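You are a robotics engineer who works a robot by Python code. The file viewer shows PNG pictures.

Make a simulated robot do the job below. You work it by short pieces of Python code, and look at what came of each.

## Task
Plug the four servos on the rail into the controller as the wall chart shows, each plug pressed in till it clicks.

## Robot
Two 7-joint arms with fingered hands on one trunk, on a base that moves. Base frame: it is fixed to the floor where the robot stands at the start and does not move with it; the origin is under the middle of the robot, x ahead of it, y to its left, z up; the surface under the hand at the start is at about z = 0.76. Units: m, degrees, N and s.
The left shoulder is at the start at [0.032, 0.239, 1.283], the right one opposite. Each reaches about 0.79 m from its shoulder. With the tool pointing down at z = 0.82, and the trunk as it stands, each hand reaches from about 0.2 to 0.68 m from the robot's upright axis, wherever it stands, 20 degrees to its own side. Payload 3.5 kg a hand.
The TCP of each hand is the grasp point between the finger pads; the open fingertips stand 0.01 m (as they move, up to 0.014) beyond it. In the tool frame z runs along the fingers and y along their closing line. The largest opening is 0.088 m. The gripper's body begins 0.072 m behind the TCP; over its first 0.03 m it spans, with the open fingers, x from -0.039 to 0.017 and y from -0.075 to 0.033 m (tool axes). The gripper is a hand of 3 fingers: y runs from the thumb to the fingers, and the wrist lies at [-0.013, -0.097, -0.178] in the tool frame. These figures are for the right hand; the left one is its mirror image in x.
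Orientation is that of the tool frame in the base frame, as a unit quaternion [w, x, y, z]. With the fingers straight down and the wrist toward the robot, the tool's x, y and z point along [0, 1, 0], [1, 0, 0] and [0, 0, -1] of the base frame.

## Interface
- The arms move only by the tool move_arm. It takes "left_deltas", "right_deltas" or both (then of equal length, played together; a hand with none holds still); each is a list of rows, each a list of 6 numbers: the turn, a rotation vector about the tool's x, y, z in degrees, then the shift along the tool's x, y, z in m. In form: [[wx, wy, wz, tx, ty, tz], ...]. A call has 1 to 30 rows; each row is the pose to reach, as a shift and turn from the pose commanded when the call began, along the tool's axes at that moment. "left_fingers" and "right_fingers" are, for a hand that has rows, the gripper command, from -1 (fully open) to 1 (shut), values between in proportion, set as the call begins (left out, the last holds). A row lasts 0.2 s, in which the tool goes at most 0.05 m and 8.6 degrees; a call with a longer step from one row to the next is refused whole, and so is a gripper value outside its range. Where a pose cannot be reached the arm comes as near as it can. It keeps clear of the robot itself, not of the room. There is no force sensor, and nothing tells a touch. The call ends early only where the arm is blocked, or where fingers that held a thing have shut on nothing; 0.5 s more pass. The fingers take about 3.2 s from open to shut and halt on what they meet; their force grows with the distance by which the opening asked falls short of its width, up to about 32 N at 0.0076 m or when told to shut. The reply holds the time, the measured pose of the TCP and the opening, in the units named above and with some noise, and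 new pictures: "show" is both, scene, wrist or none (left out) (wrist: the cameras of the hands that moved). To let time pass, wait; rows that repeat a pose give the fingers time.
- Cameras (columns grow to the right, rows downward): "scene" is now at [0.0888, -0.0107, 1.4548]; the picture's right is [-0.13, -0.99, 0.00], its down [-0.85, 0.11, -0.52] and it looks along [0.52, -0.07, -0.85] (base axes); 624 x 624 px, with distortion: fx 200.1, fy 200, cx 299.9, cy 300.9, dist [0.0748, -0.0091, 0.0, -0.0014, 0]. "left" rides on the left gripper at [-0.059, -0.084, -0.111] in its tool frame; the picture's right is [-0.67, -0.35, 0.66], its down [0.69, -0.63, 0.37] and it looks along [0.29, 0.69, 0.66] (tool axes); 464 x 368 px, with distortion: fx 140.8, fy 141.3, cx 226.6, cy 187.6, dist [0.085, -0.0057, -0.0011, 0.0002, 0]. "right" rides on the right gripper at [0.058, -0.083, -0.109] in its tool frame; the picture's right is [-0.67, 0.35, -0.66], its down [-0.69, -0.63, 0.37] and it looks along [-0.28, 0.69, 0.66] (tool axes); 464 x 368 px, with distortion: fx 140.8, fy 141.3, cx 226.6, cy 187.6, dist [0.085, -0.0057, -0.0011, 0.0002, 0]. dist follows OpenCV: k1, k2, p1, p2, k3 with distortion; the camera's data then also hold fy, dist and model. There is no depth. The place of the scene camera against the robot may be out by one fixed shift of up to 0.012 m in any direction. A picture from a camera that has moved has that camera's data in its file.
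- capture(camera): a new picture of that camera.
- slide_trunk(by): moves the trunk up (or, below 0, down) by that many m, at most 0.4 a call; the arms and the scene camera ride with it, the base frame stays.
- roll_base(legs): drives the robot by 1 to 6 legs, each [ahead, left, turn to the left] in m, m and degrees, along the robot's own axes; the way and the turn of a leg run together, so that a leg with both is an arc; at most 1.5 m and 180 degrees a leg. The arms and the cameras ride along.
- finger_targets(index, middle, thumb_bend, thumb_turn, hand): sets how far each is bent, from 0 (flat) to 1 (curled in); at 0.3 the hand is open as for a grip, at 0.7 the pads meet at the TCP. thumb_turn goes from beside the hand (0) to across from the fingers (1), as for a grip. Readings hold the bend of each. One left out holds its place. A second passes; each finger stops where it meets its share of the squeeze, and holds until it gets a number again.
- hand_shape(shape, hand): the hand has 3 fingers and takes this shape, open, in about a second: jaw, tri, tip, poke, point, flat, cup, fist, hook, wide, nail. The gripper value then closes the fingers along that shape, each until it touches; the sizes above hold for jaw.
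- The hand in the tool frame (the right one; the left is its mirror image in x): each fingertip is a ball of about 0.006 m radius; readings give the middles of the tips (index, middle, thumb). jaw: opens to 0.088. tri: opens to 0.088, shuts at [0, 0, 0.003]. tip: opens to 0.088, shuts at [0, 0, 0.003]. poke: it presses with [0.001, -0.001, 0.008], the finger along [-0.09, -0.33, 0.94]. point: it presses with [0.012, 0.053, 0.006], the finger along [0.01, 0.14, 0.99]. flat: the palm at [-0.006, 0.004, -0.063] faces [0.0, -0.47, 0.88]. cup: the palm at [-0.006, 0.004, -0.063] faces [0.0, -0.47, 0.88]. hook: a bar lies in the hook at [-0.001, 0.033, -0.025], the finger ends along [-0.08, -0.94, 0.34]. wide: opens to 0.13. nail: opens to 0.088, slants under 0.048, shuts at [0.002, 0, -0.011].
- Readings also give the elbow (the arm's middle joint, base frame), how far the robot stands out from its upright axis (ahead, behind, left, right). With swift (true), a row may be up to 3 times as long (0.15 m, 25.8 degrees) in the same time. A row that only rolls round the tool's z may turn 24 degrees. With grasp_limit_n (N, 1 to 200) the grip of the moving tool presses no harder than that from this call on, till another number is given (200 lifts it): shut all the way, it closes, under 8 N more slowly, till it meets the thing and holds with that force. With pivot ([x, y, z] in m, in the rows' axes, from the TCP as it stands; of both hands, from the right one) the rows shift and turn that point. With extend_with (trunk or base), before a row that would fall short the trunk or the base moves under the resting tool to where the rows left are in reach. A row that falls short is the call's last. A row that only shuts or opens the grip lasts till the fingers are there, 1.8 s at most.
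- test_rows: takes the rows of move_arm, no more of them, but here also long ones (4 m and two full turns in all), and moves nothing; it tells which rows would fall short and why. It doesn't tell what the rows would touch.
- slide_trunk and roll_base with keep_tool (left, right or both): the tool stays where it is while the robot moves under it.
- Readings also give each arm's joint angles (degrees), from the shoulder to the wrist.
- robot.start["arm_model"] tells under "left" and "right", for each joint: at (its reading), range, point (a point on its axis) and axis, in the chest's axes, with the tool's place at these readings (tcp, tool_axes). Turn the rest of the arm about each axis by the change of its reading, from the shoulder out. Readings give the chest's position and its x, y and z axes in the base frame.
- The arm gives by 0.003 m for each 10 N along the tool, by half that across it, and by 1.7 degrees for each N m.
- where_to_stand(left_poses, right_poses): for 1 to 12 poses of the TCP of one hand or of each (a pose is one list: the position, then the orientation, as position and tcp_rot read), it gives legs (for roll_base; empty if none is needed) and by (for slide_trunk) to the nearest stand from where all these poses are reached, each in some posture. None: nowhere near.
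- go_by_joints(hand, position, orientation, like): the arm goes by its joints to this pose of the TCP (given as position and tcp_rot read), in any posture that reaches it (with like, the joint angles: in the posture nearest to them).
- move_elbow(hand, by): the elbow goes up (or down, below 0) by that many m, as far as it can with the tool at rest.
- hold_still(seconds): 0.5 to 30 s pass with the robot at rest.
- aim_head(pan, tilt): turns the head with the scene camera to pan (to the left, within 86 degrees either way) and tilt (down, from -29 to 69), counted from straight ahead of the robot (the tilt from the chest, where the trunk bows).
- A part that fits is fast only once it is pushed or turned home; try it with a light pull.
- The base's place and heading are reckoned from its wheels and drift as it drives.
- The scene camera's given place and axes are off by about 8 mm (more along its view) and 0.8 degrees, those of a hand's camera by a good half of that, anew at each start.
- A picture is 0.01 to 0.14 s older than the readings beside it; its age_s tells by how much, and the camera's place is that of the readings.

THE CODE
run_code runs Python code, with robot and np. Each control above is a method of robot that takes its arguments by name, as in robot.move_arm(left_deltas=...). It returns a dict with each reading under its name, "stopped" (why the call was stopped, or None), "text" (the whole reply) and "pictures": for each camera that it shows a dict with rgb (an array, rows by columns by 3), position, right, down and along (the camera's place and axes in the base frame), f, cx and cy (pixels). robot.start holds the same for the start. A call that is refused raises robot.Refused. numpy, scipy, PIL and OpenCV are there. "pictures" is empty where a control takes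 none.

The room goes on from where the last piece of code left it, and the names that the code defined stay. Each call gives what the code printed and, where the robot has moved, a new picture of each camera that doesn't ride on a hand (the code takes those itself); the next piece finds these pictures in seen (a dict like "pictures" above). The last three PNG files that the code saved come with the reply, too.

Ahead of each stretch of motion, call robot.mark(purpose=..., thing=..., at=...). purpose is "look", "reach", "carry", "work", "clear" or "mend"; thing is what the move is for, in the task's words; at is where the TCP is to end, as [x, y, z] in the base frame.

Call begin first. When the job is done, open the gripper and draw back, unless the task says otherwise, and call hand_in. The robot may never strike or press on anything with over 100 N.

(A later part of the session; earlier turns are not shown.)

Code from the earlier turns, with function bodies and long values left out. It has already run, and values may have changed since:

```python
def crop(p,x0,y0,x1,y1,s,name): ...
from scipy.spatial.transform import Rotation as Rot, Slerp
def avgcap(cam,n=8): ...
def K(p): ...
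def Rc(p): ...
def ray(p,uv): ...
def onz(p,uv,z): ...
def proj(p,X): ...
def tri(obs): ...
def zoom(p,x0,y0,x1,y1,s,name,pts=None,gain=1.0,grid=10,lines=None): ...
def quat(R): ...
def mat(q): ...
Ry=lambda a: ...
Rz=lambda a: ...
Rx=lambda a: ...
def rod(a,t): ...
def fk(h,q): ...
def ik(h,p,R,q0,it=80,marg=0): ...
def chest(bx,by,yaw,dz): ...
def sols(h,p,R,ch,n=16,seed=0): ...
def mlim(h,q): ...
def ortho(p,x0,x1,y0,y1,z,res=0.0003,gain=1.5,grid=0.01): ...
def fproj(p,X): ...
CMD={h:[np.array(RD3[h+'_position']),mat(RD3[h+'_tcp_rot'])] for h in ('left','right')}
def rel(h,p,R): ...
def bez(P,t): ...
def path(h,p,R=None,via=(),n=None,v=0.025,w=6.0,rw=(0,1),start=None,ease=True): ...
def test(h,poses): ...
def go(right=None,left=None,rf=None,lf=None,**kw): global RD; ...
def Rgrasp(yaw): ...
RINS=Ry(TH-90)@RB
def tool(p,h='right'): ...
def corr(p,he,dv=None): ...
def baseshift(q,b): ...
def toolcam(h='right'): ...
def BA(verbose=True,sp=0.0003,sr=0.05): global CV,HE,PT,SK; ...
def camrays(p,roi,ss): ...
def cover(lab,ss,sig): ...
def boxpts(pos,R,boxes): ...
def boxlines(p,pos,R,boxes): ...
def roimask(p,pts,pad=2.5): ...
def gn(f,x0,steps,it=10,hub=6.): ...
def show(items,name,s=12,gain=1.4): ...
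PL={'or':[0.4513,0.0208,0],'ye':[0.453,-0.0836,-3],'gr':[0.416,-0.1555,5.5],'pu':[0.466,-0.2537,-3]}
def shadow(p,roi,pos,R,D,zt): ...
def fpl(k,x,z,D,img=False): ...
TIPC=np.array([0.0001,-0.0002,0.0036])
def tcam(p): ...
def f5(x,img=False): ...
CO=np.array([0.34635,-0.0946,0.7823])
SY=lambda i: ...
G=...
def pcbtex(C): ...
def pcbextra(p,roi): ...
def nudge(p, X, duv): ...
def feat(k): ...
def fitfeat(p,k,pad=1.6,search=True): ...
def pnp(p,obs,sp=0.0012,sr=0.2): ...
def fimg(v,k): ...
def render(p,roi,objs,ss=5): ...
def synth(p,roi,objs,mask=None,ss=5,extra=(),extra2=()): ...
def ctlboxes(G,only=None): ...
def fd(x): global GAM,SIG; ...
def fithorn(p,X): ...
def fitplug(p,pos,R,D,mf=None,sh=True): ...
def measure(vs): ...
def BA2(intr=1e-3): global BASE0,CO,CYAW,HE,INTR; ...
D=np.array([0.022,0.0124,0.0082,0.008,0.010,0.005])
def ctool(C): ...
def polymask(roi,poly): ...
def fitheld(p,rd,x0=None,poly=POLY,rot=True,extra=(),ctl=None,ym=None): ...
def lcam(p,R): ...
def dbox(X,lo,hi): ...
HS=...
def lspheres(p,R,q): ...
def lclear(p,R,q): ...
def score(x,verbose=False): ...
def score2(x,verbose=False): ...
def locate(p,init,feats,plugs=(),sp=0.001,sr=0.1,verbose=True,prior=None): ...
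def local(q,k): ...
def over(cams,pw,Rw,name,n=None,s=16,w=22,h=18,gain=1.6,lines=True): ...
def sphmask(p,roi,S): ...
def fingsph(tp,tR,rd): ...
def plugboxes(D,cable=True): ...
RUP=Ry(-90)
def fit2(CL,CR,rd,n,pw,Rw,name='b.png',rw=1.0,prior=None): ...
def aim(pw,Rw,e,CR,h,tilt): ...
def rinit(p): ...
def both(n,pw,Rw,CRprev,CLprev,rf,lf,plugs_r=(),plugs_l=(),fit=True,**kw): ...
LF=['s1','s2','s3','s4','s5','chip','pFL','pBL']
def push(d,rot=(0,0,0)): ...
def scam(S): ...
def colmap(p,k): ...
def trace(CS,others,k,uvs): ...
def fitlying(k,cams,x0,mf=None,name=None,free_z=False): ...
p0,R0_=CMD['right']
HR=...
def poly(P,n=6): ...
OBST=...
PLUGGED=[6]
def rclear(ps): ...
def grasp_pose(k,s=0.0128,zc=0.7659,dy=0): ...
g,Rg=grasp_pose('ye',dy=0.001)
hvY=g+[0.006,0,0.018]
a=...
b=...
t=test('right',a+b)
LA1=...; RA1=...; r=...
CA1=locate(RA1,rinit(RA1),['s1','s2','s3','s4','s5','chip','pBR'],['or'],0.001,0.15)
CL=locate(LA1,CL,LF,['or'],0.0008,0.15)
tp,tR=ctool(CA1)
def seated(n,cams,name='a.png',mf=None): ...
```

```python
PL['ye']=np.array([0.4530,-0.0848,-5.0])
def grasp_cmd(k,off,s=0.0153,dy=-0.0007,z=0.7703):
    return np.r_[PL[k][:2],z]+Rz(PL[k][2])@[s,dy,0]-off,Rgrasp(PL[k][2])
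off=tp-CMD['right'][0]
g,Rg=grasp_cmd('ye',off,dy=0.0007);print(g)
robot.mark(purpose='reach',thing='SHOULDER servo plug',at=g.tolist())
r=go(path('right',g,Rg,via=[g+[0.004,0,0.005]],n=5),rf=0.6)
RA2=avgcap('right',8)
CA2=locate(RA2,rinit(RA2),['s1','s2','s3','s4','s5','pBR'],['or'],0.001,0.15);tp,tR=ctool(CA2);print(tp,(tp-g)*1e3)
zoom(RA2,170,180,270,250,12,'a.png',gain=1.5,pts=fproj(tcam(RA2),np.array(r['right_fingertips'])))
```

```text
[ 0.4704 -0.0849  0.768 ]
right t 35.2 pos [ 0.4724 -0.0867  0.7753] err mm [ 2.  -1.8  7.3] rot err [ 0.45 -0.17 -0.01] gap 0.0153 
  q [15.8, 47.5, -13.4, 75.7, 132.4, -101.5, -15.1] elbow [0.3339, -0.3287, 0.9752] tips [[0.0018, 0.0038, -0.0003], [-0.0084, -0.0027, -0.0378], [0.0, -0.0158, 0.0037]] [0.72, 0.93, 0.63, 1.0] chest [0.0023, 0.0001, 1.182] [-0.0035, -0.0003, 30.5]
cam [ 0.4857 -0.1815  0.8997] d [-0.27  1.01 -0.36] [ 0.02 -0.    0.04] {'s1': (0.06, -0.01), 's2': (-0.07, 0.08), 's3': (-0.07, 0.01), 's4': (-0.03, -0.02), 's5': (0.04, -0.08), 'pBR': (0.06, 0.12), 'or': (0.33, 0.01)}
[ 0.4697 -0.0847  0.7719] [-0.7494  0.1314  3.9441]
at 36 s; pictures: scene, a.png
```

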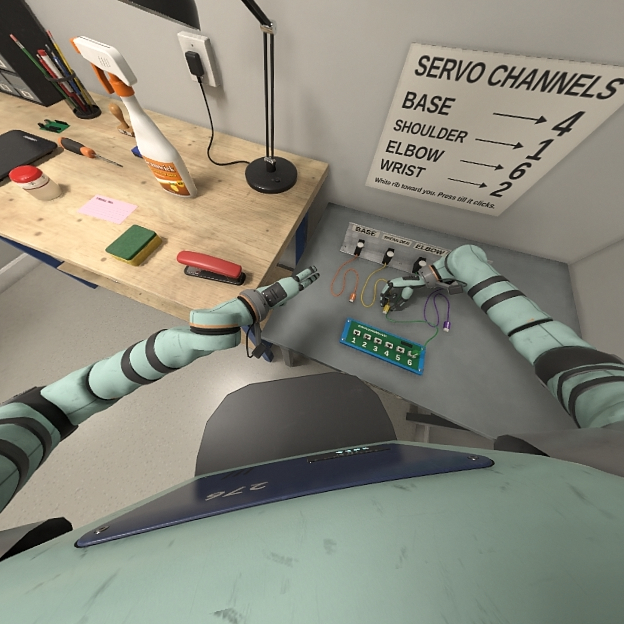

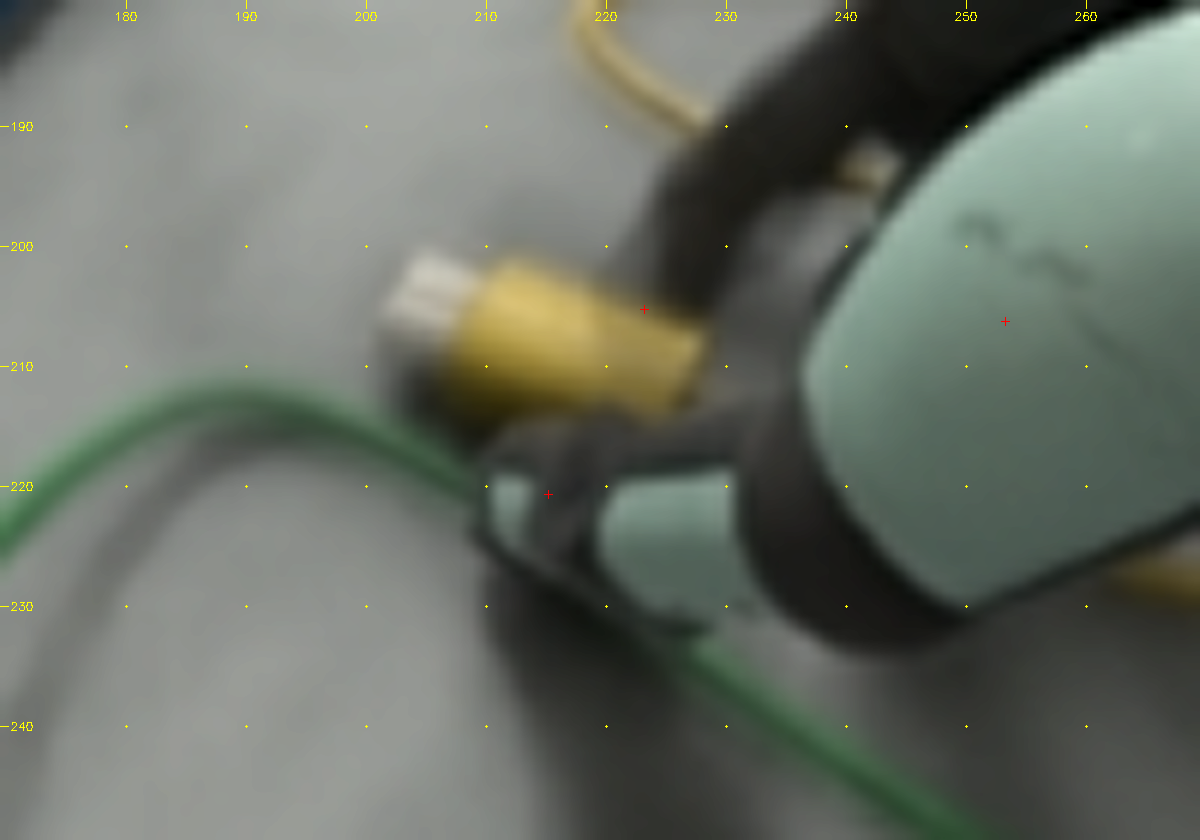

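```python
print(RD['text'])
RA3=avgcap('right',4);LA3=avgcap('left',4)
CA3=locate(RA3,rinit(RA3),['s1','s2','s3','s4','s5','pBR'],['or'],0.001,0.15);tp,tR=ctool(CA3);print(tp,(tp-g)*1e3)
zoom(RA3,170,180,270,250,12,'a.png',gain=1.5);zoom(LA3,290,100,370,170,12,'b.png',gain=1.5)
```

```text
clock: 35.2
left_position: [0.3407, 0.1562, 0.9239]
left_tcp_rot: [0.19, 0.831, 0.426, 0.303]
left_finger_gap: 0.0876
left_shape: jaw
left_bend: [0.3, 0.3, 0.3, 0.97]
left_fingertips: [[-0.0053, 0.0493, 0.0021], [0.0095, 0.0493, 0.0035], [-0.0002, -0.0501, 0.0005]]
left_joint angles: [27.5, 35.2, -54.7, 129.8, 14.2, -44.1, 26.7]
left_elbow: [-0.0429, 0.4198, 0.9446]
right_position: [0.4724, -0.0867, 0.7753]
right_tcp_rot: [-0.324, 0.04, 0.945, 0.018]
right_finger_gap: 0.0153
right_shape: tip
right_bend: [0.72, 0.93, 0.63, 1.0]
right_fingertips: [[0.0018, 0.0038, -0.0003], [-0.0084, -0.0027, -0.0378], [0.0, -0.0158, 0.0037]]
right_joint angles: [15.8, 47.5, -13.4, 75.7, 132.4, -101.5, -15.1]
right_elbow: [0.3339, -0.3287, 0.9752]
right joints allow a turn about the tool's z of: [180.0, -40.0]
trunk travel left (down, up): [-0.258, 0.197]
robot x, y, heading: [-0.0035, -0.0003, 30.5]
stands out: [0.459, 0.25, 0.452, 0.531]
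chest position: [0.0023, 0.0001, 1.182]
chest axes: [[0.8585, 0.5021, -0.1043], [-0.5048, 0.8632, 0.0007], [0.0904, 0.0521, 0.9945]]
head pan, tilt: [-7.3, 56.8]
cam [ 0.485  -0.1814  0.8989] d [ 0.13  0.5  -0.37] [-0.11 -0.08 -0.07] {'s1': (0.02, 0.01), 's2': (-0.07, 0.02), 's3': (-0.02, 0.0), 's4': (-0.03, 0.01), 's5': (0.07, -0.07), 'pBR': (-0.03, 0.09), 'or': (0.19, -0.0)}
[ 0.4691 -0.0852  0.7707] [-1.3061 -0.3192  2.7098]
at 37 s; pictures: a.png, b.png
```

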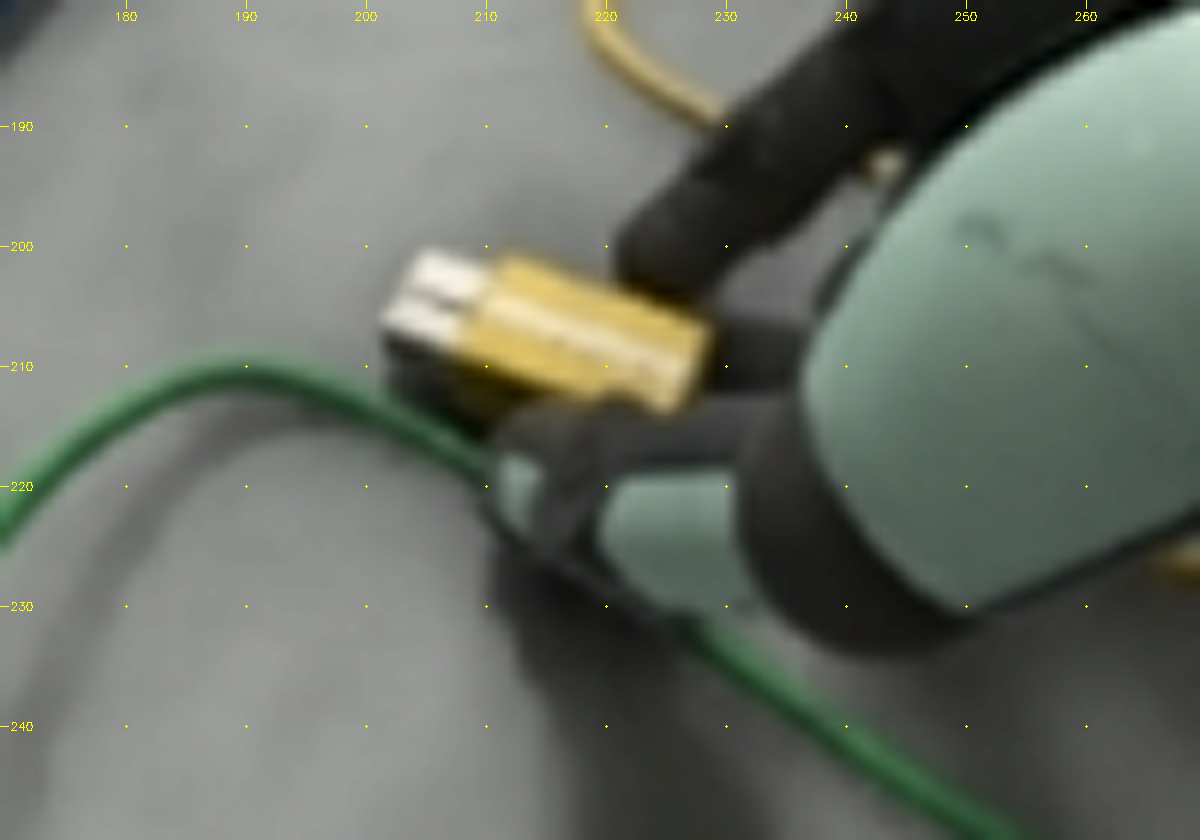

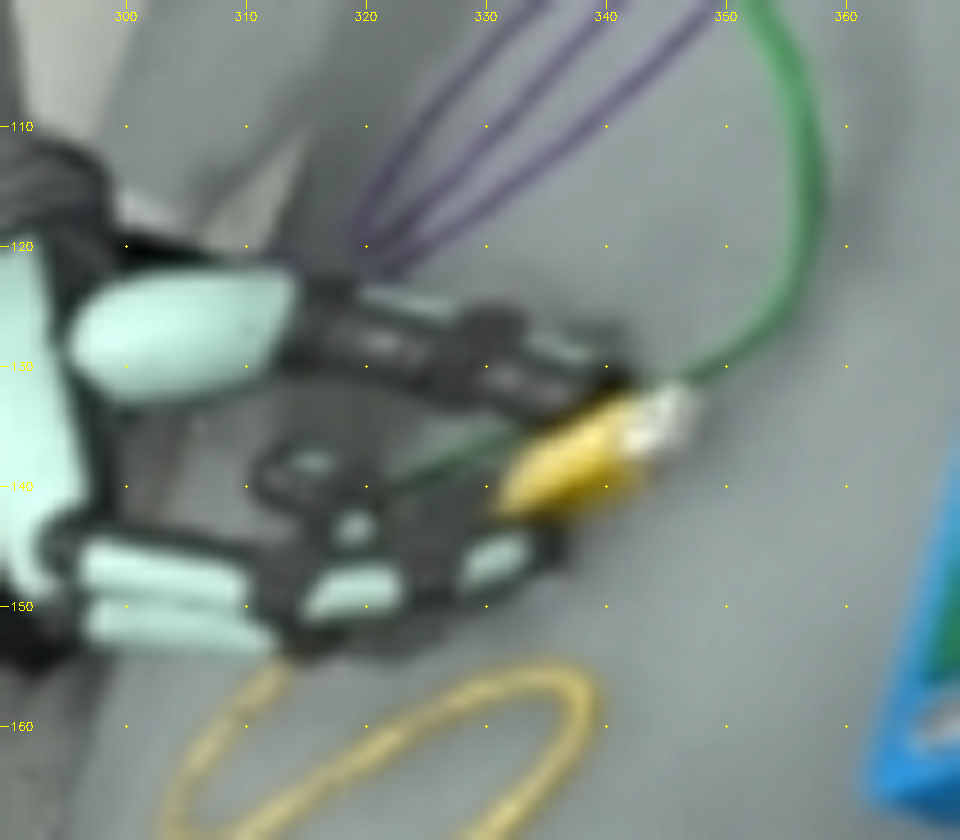

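```python
x=fitlying('ye',[CA3],PL['ye'],mf=[lambda c,roi:polymask(roi,[(195,195),(219,195),(219,205),(228,208),(226,211),(212,211),(208,212),(200,210),(195,208)])])
r=go([(g+[0,0,0.0002],Rg)],rf=1,grasp_limit_n=25)
RA4=avgcap('right',6);RDA4=r
CA4=locate(RA4,rinit(RA4),['s1','s2','s3','s4','s5','pBR'],['or'],0.001,0.15);tp,tR=ctool(CA4);print(tp,(tp-g)*1e3)
zoom(RA4,170,180,270,250,12,'a.png',gain=1.5,pts=fproj(tcam(RA4),np.array(r['right_fingertips'])))
```

```text
ye [ 0.4525 -0.0833 -3.8711  0.7646  0.      0.    ] 1.47 [0.     0.     0.1384]
right t 38.0 pos [ 0.4696 -0.0847  0.7698] err mm [-0.8  0.2  1.6] rot err [ 0.13 -0.05  0.11] gap 0.0061 
  q [15.6, 47.1, -13.6, 75.6, 131.7, -101.2, -15.3] elbow [0.3354, -0.3265, 0.9773] tips [[0.0041, 0.01, 0.0041], [-0.0075, -0.0038, -0.0443], [0.0006, -0.011, 0.0033]] [0.67, 0.96, 0.67, 1.0] chest [0.0042, 0.001, 1.1816] [-0.0036, -0.0003, 30.5]
cam [ 0.4857 -0.1811  0.8989] d [-0.18 -0.26  0.87] [-0.06 -0.   -0.02] {'s1': (0.01, -0.0), 's2': (-0.04, 0.02), 's3': (0.0, 0.0), 's4': (-0.0, 0.01), 's5': (0.03, -0.04), 'pBR': (-0.03, 0.05), 'or': (0.05, -0.05)}
[ 0.47   -0.085   0.7707] [-0.484  -0.0889  2.6836]
at 38 s; pictures: scene, a.png
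```

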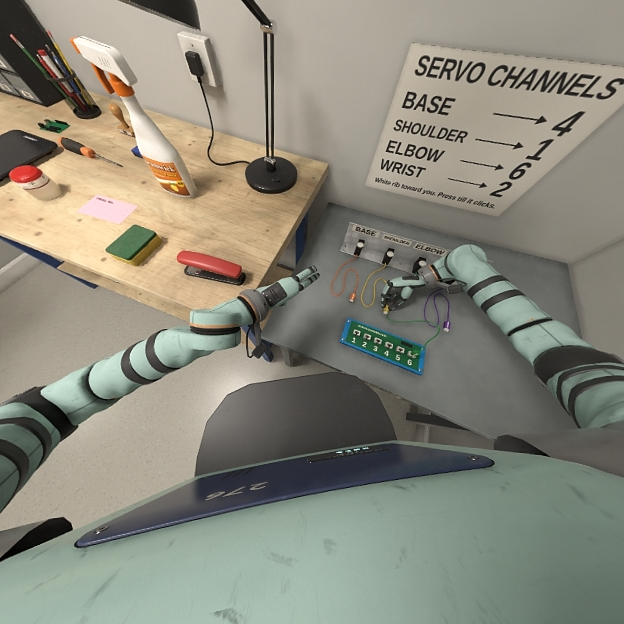

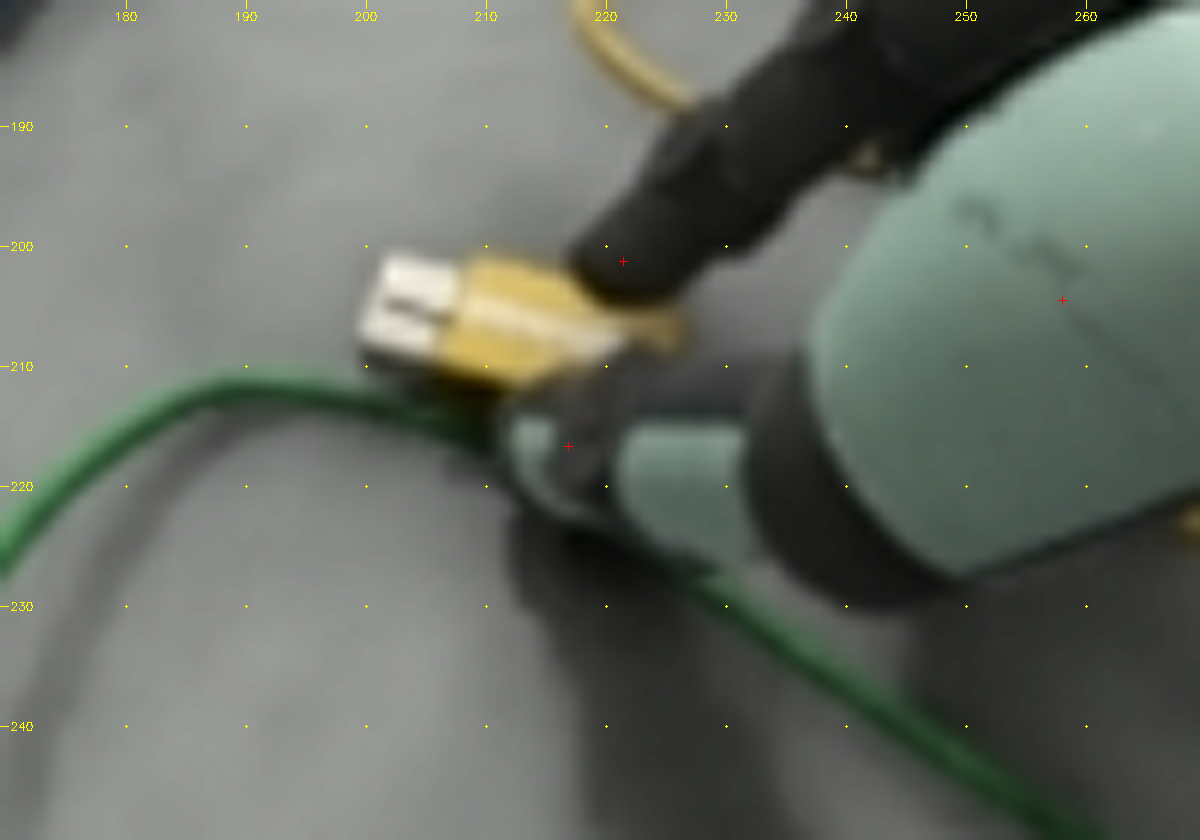

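```python
robot.mark(purpose='carry',thing='SHOULDER servo plug',at=[0.343,-0.021,0.816])
r=go(path('right',g+[0,0,0.018],Rg,v=0.007))
RA5=avgcap('right',6);RDA5=r;LA5=avgcap('left',6)
zoom(RA5,170,180,270,250,12,'a.png',gain=1.5,pts=fproj(tcam(RA5),np.array(r['right_fingertips'])));zoom(LA5,290,100,370,170,12,'b.png',gain=1.5)
```

```text
right t 39.2 pos [ 0.4692 -0.085   0.7864] err mm [-1.2 -0.1  0.4] rot err [ 0.13 -0.05  0.11] gap 0.0067 
  q [15.1, 49.1, -13.3, 79.1, 133.1, -101.0, -12.8] elbow [0.3345, -0.3334, 0.985] tips [[0.0035, 0.0022, 0.001], [-0.0059, -0.0018, -0.0497], [-0.0005, -0.0036, 0.0004]] [0.72, 1.0, 0.66, 1.0] chest [0.0044, 0.0011, 1.1816] [-0.0036, -0.0002, 30.5]
at 39 s; pictures: scene, a.png, b.png
```

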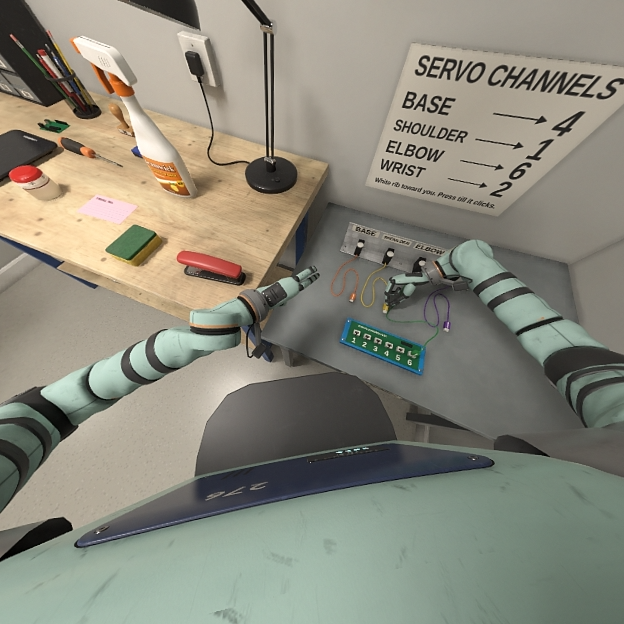

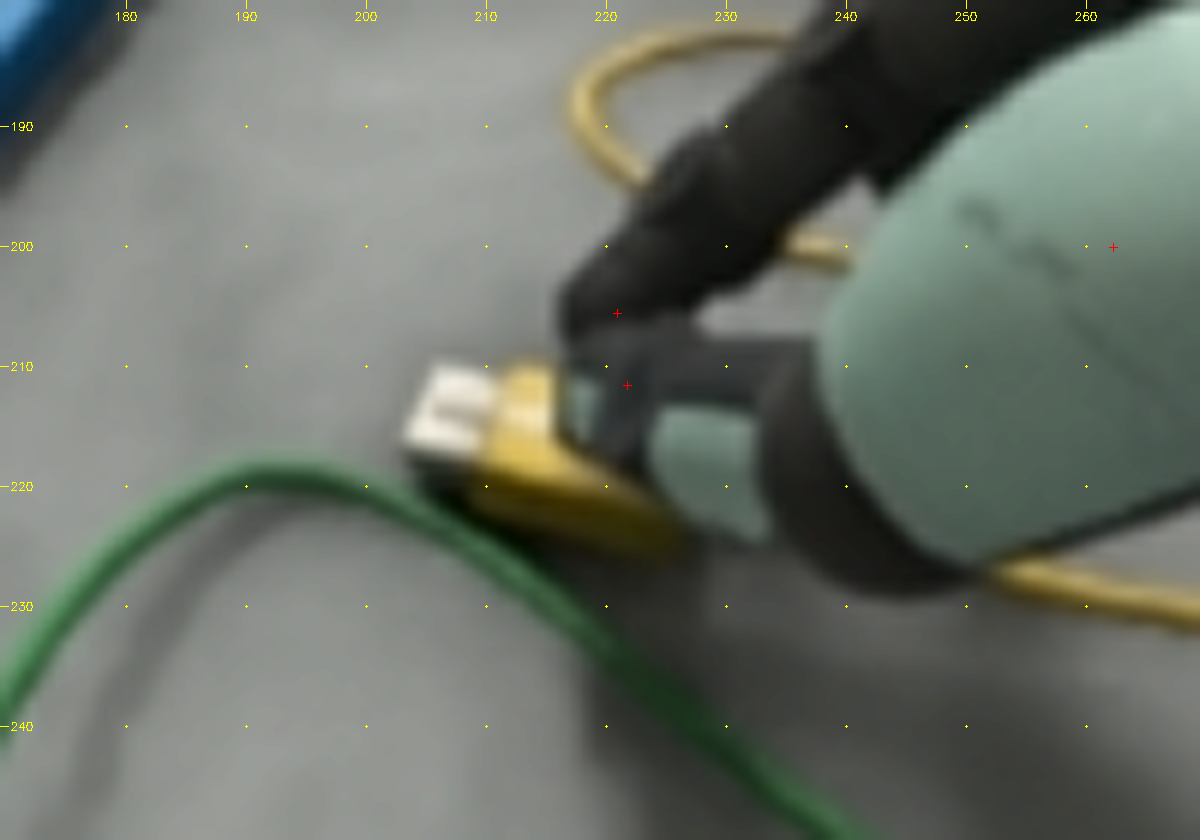

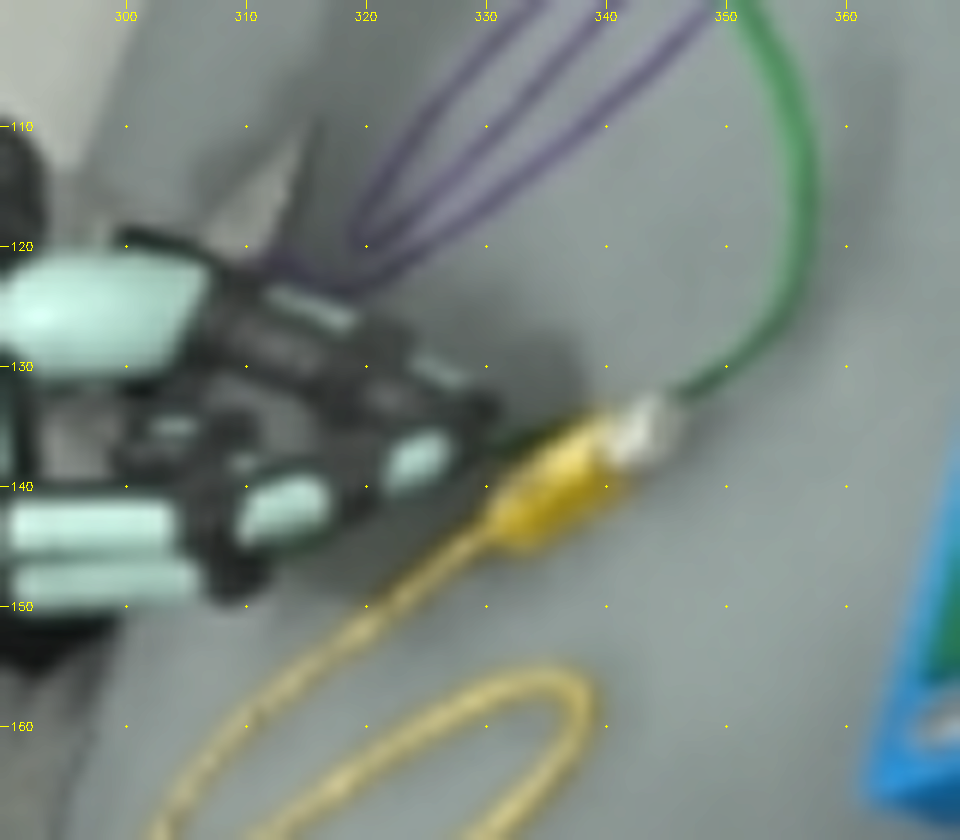

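```python
CA5=locate(RA5,rinit(RA5),['s1','s2','s3','s4','s5','pBR'],['or'],0.001,0.15);tp,tR=ctool(CA5);off=tp-CMD['right'][0];print(off*1e3)
CL=locate(LA5,CL,LF,['or'],0.0008,0.15)
print(onz(CA5,(210.5,214.3),0.768))
X=onz(CA5,(210.5,214.3),0.768)
x=fitlying('ye',[CA5,CL],[X[0],X[1],-2],mf=[lambda c,roi:polymask(roi,[(195,203),(214,203),(214,217),(224,223),(224,225),(212,222),(203,218),(195,215)]),lambda c,roi:polymask(roi,[(329,143),(340,134),(343,129),(352,136),(335,152)])],name='a.png')
for uv in [(200,220),(207,223.6),(214,228.5),(222,235),(235,246)]:
    X=onz(CA5,uv,0.7622);print(X,(Rz(x[2]).T@(X-np.r_[x[:2],0]))[:2]*1e3)
print('own loop',[onz(CA5,uv,0.7622) for uv in [(218.5,188),(222,194),(237,200)]])
```

```text
cam [ 0.4847 -0.1808  0.9149] d [-1.33 -0.79 -0.85] [ 0.09  0.04 -0.07] {'s1': (0.18, -0.0), 's2': (0.02, 0.02), 's3': (-0.01, 0.02), 's4': (-0.02, -0.01), 's5': (-0.28, 0.05), 'pBR': (0.25, -0.22), 'or': (0.18, -0.08)}
[-1.6435  0.5406  0.9508]
cam [0.1876 0.1631 0.9421] d [-0.01 -0.24 -0.12] [-0.02  0.02  0.  ] {'s1': (0.03, -0.01), 's2': (0.02, -0.02), 's3': (0.08, -0.06), 's4': (0.02, -0.03), 's5': (-0.05, 0.04), 'chip': (-0.08, 0.03), 'pFL': (-0.23, 0.12), 'pBL': (-0.17, 0.18), 'or': (0.13, 0.08)}
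[ 0.4543 -0.0834  0.768 ]
ye [ 0.4543 -0.083   3.1499  0.7646  0.      0.    ] 1.9 [0.0001 0.     0.1933]
[ 0.444  -0.0916  0.7622] [-10.8048  -8.0534]
[ 0.4538 -0.0935  0.7622] [ -1.0919 -10.4475]
[ 0.4639 -0.0968  0.7622] [  8.827  -14.3707]
[ 0.4753 -0.1015  0.7622] [ 19.9106 -19.6725]
[ 0.4925 -0.1089  0.7622] [ 36.6489 -28.0212]
own loop [array([ 0.4481, -0.0301,  0.7622]), array([ 0.4568, -0.0401,  0.7622]), array([ 0.4805, -0.0435,  0.7622])]
at 39 s; pictures: a.png
```

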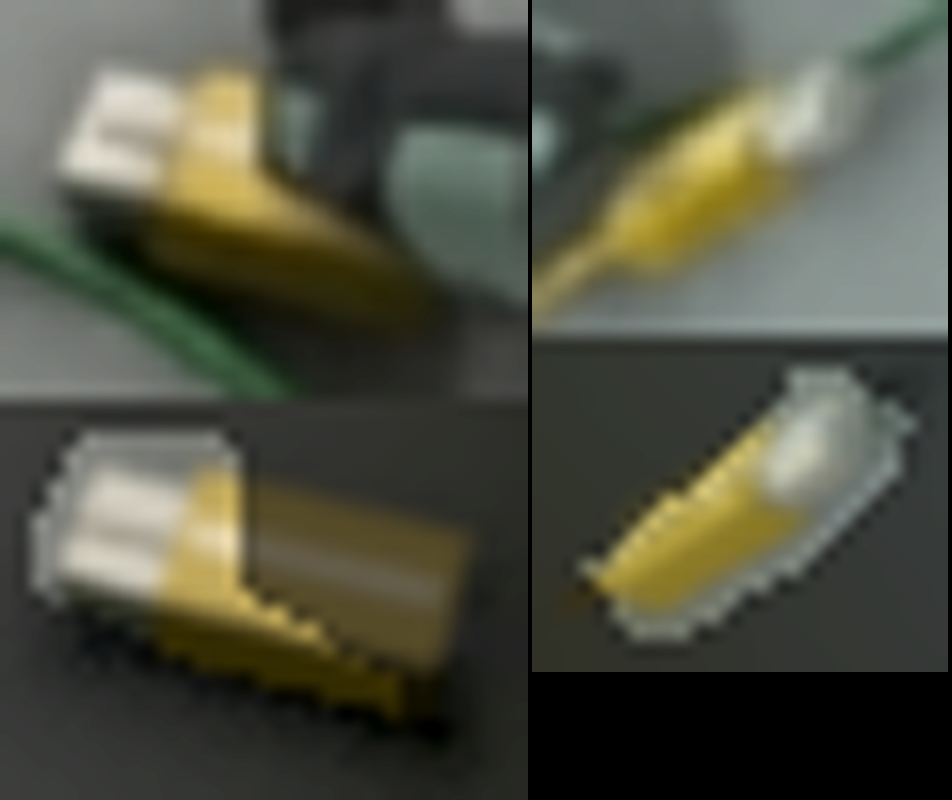

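```python
PL['ye']=x[:3].copy();off=np.array([-0.0017,0.0,0.0018])
g1,Rg=grasp_cmd('ye',off,s=0.0145,dy=0.0018);g2,_=grasp_cmd('ye',off,s=0.0145,dy=0.0138)
robot.mark(purpose='mend',thing='SHOULDER servo plug',at=g2.tolist())
a=path('right',g1+[0,0,0.014],Rg,n=7)
b=path('right',g1+[0,0,0.0032],Rg,n=3,start=a[-1])
c=path('right',g2+[0,0,0.0008],Rg,via=[(g1+g2)/2+[0,0,0.0025]],n=5,start=b[-1])
r=go(a+b+c,rf=0.46)
RA6=avgcap('right',6);LA6=avgcap('left',6)
CA6=locate(RA6,rinit(RA6),['s1','s2','s3','s4','s5','pBR'],['or'],0.001,0.15);tp,tR=ctool(CA6);print(tp,(tp-CMD['right'][0])*1e3)
zoom(RA6,170,180,270,250,12,'a.png',gain=1.5,pts=fproj(tcam(RA6),np.array(r['right_fingertips'])));zoom(LA6,290,100,370,170,12,'b.png',gain=1.5)
```

```text
right t 42.7 pos [ 0.4679 -0.0689  0.7724] err mm [-1.8 -0.5  3.1] rot err [ 0.03 -0.04 -0.25] gap 0.0208 
  q [21.2, 46.0, -18.2, 72.5, 133.8, -106.7, -16.0] elbow [0.3522, -0.3031, 0.9785] tips [[-0.0008, 0.0177, 0.0026], [-0.0071, -0.0029, -0.0391], [-0.0002, -0.0177, 0.0033]] [0.59, 0.93, 0.61, 1.0] chest [0.0045, 0.0012, 1.1816] [-0.0036, -0.0002, 30.5]
cam [ 0.4974 -0.1616  0.9007] d [-0.36  0.46 -0.64] [-0.01 -0.02 -0.02] {'s1': (-0.03, 0.0), 's2': (0.06, -0.01), 's3': (-0.02, 0.02), 's4': (-0.02, 0.01), 's5': (0.01, -0.02), 'or': (-0.0, -0.01)}
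[ 0.4684 -0.0686  0.7725] [-1.3716 -0.19    3.2062]
at 43 s; pictures: scene, a.png, b.png
```

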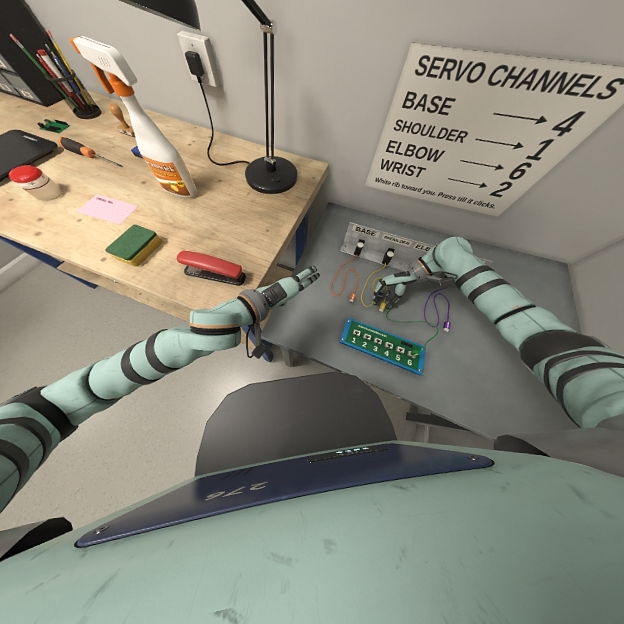

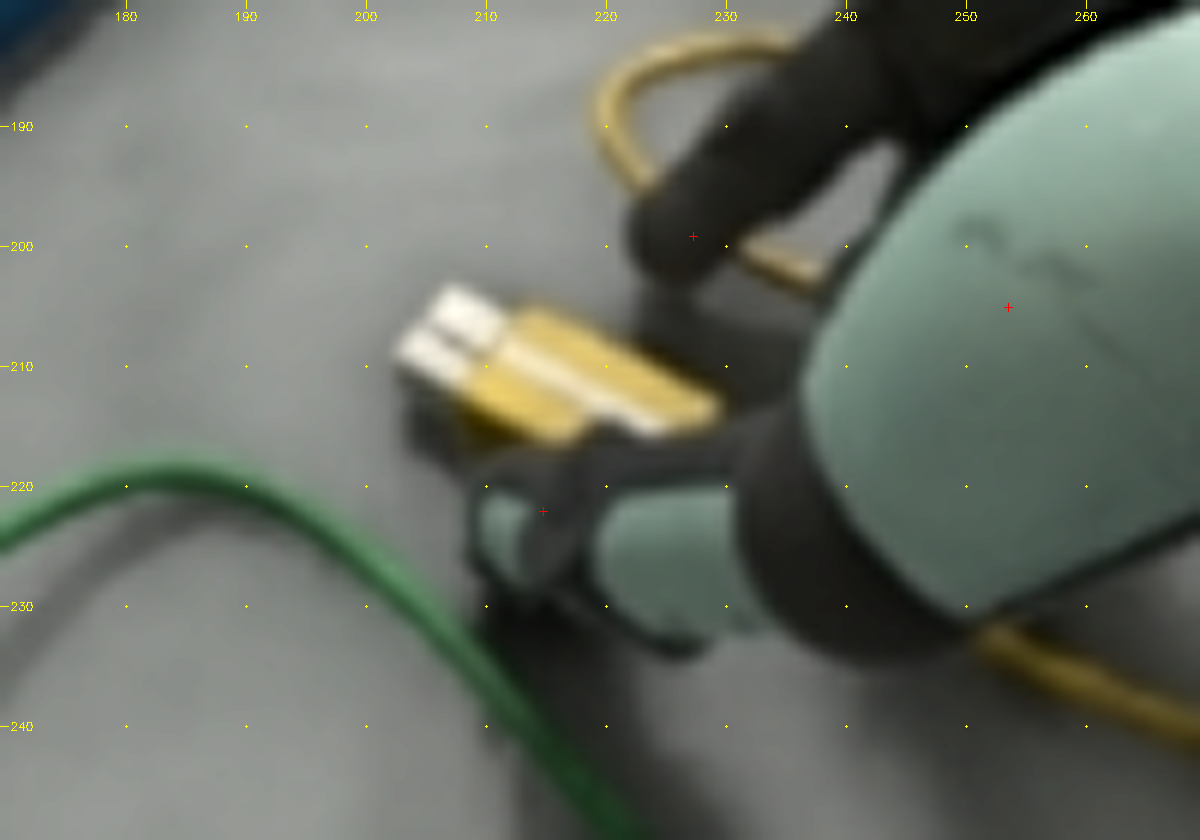

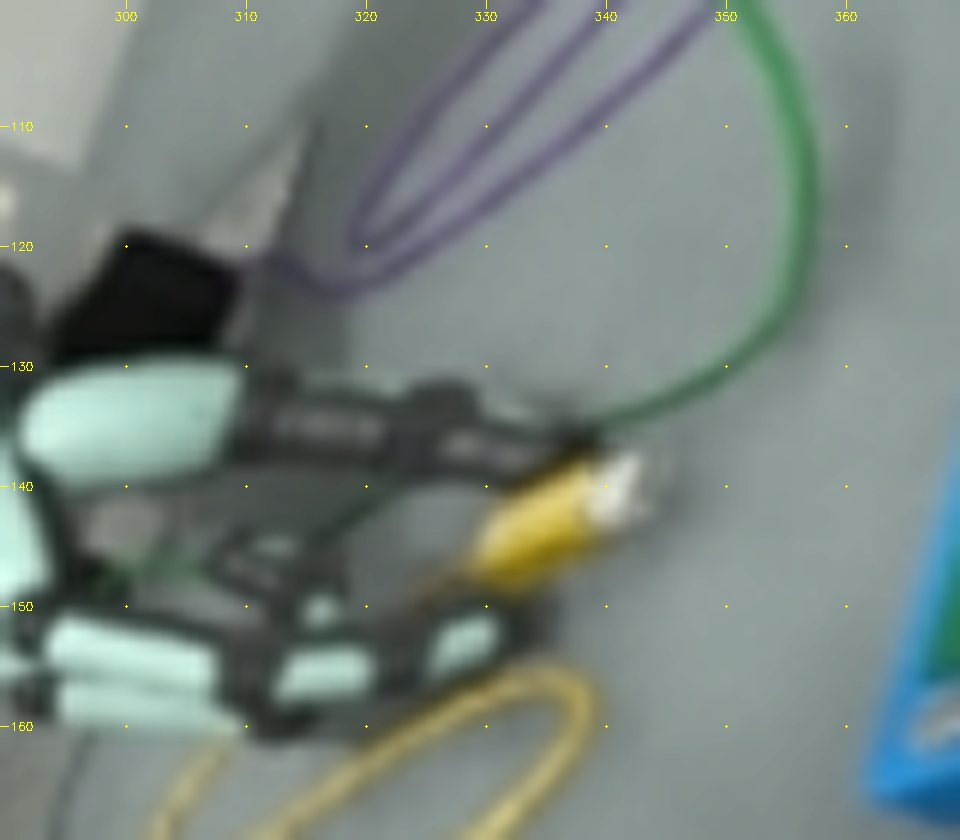

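```python
X=onz(CA6,(210.5,208.3),0.768)
x=fitlying('ye',[CA6],[X[0],X[1],-5],mf=[lambda c,roi:polymask(roi,[(195,198),(219,200),(220,207),(228,213),(226,215),(219,213),(215,216),(208,213),(201,209),(195,208)])])
PL['ye']=x[:3].copy();off=np.array([-0.0014,-0.0002,0.0026])
g,Rg=grasp_cmd('ye',off,s=0.0148,dy=-0.0004);print(g,CMD['right'][0])
assert abs(x[2])<15
robot.mark(purpose='reach',thing='SHOULDER servo plug',at=g.tolist())
r=go(path('right',g,Rg,via=[g+[0,0.001,0.002]],n=3))
r=go([(g+[0,0,0.0001],Rg)],rf=1,grasp_limit_n=14)
RA7=avgcap('right',6);RDA7=r
CA7=locate(RA7,rinit(RA7),['s1','s2','s3','s4','s5','pBR'],['or'],0.001,0.15);tp,tR=ctool(CA7);print(tp,(tp-g)*1e3)
zoom(RA7,170,180,270,250,12,'a.png',gain=1.5,pts=fproj(tcam(RA7),np.array(r['right_fingertips'])))
```

```text
ye [ 0.4546 -0.0718 -6.2195  0.7646  0.      0.    ] 1.46 [0.     0.     0.1458]
[ 0.4706 -0.0736  0.7677] [ 0.4697 -0.0684  0.7693]
right t 43.8 pos [ 0.4695 -0.0735  0.7694] err mm [-1.1  0.1  1.7] rot err [ 0.02  0.1  -0.09] gap 0.0221 
  q [16.1, 46.6, -14.4, 76.2, 130.5, -99.0, -14.4] elbow [0.3359, -0.32, 0.9758] tips [[-0.0008, 0.0177, 0.0026], [-0.0071, -0.0029, -0.0391], [0.0008, -0.0181, 0.0023]] [0.59, 0.93, 0.61, 1.0] chest [0.004, 0.0012, 1.1817] [-0.0036, -0.0002, 30.5]
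right t 45.3 pos [ 0.4698 -0.0737  0.77  ] err mm [-0.8 -0.1  2.2] rot err [-0.06  0.11  0.06] gap 0.0074 
  q [16.0, 46.6, -14.4, 76.4, 130.5, -98.9, -14.4] elbow [0.3345, -0.3215, 0.9755] tips [[-0.0007, 0.0087, 0.0023], [-0.0069, -0.0033, -0.0438], [0.0016, -0.0118, 0.0032]] [0.67, 0.96, 0.67, 1.0] chest [0.004, 0.0011, 1.1816] [-0.0036, -0.0002, 30.5]
cam [ 0.4827 -0.1698  0.8986] d [-1.02  0.7  -0.7 ] [-0.02 -0.02 -0.03] {'s1': (0.02, 0.02), 's2': (-0.03, -0.0), 's3': (-0.02, 0.0), 's4': (-0.0, 0.01), 's5': (0.01, -0.01), 'or': (0.11, -0.01)}
[ 0.4685 -0.0734  0.7703] [-2.1055  0.1674  2.5961]
at 45 s; pictures: scene, a.png
```

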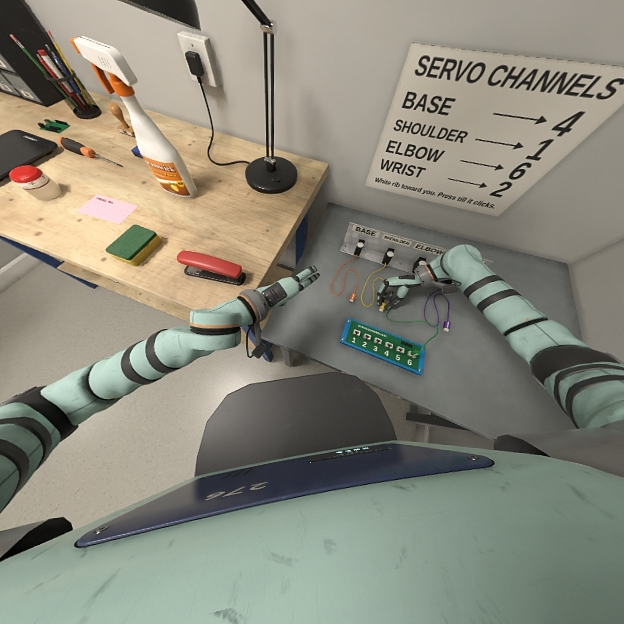

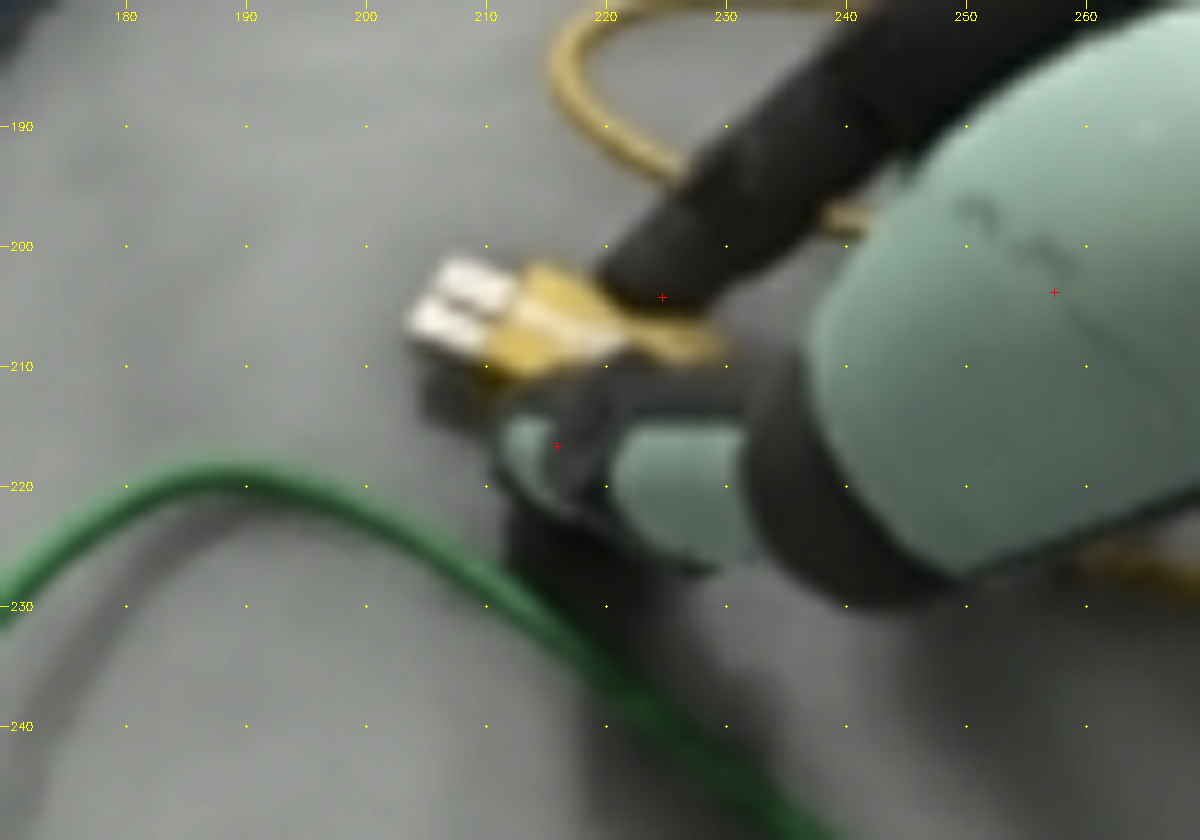

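```python
def hover(n,h=0.007): return CO+[-0.0031,SY(n)-0.001,0.0202+h]
def held(k):
    p=robot.capture(camera='right')['pictures']['right'];I=p['rgb'][201:209,205:211].mean();c=colmap(p,k)[202:210,212:217].mean();print('nose brightness',I,'colour',c);return I>125 and c>0.08
hv=hover(1)
robot.mark(purpose='carry',thing='SHOULDER servo plug',at=hv.tolist())
r=go(path('right',g+[0,0,0.02],Rg,v=0.008))
RA8=avgcap('right',6);RDA8=r
zoom(RA8,170,180,270,250,12,'c.png',gain=1.5)
ps=path('right',hv,RINS,via=[[g[0]-0.004,g[1],0.825],[0.375,-0.025,0.825]],w=7.5,rw=(0,0.9))
t=test('right',ps);print(len(ps),t);rclear(ps)
if held('ye') and t.startswith('every'):
    r=go(ps)
    RA9=avgcap('right',8);LA9=avgcap('left',8)
    zoom(RA9,100,140,280,368,5,'a.png',gain=1.5);zoom(LA9,320,40,464,180,8,'b.png',gain=1.4)
```

```text
right t 46.4 pos [ 0.4682 -0.0723  0.7896] err mm [-2.4  1.3  1.9] rot err [0.05 0.1  0.02] gap 0.0081 
  q [15.5, 47.7, -12.9, 79.8, 131.3, -100.1, -10.9] elbow [0.3376, -0.3287, 0.978] tips [[0.0002, 0.0102, 0.0025], [-0.0069, -0.0014, -0.049], [0.0009, -0.0104, 0.0022]] [0.66, 1.0, 0.66, 1.0] chest [0.0047, 0.0012, 1.1821] [-0.0036, -0.0002, 30.5]
17 every row is in reach
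right fingertips at the last pose, as now bent (base frame): [[0.344, -0.012, 0.811], [0.307, -0.024, 0.848], [0.342, -0.033, 0.811]]
table  [20, 24, 28, 33, 37, 40, 43, 45, 47, 48, 48, 47, 46, 45, 43, 42, 40]
ctl    [73, 73, 71, 68, 64, 59, 53, 46, 40, 36, 34, 32, 26, 22, 20, 18, 17]
plug   [127, 126, 124, 120, 116, 110, 104, 97, 92, 90, 92, 95, 97, 99, 101, 103, 104]
gr     [46, 46, 47, 48, 50, 52, 57, 62, 70, 78, 86, 94, 102, 105, 107, 109, 111]
rail   [61, 78, 96, 113, 130, 148, 164, 179, 194, 209, 223, 234, 243, 251, 258, 263, 267]
left   [212, 207, 199, 190, 180, 169, 158, 147, 139, 132, 129, 129, 131, 134, 137, 139, 141]
sh     [476, 459, 439, 415, 389, 360, 332, 305, 281, 262, 250, 246, 247, 253, 258, 259, 260]
nose brightness 126.75 colour 0.2299298
right t 50.6 pos [ 0.3418 -0.0212  0.8127] err mm [-0.8 -0.2  1.4] rot err [-0.15  0.05  0.05] gap 0.0087 
  q [-35.6, 17.2, -24.5, 137.5, -0.3, -38.3, -43.3] elbow [0.0249, -0.34, 0.9482] tips [[0.0002, 0.0102, 0.0025], [-0.0069, -0.0014, -0.049], [0.0009, -0.0104, 0.0022]] [0.66, 1.0, 0.66, 1.0] chest [0.0013, 0.0021, 1.1811] [-0.0036, -0.0002, 30.5]
at 51 s; pictures: scene, c.png, a.png, b.png
```

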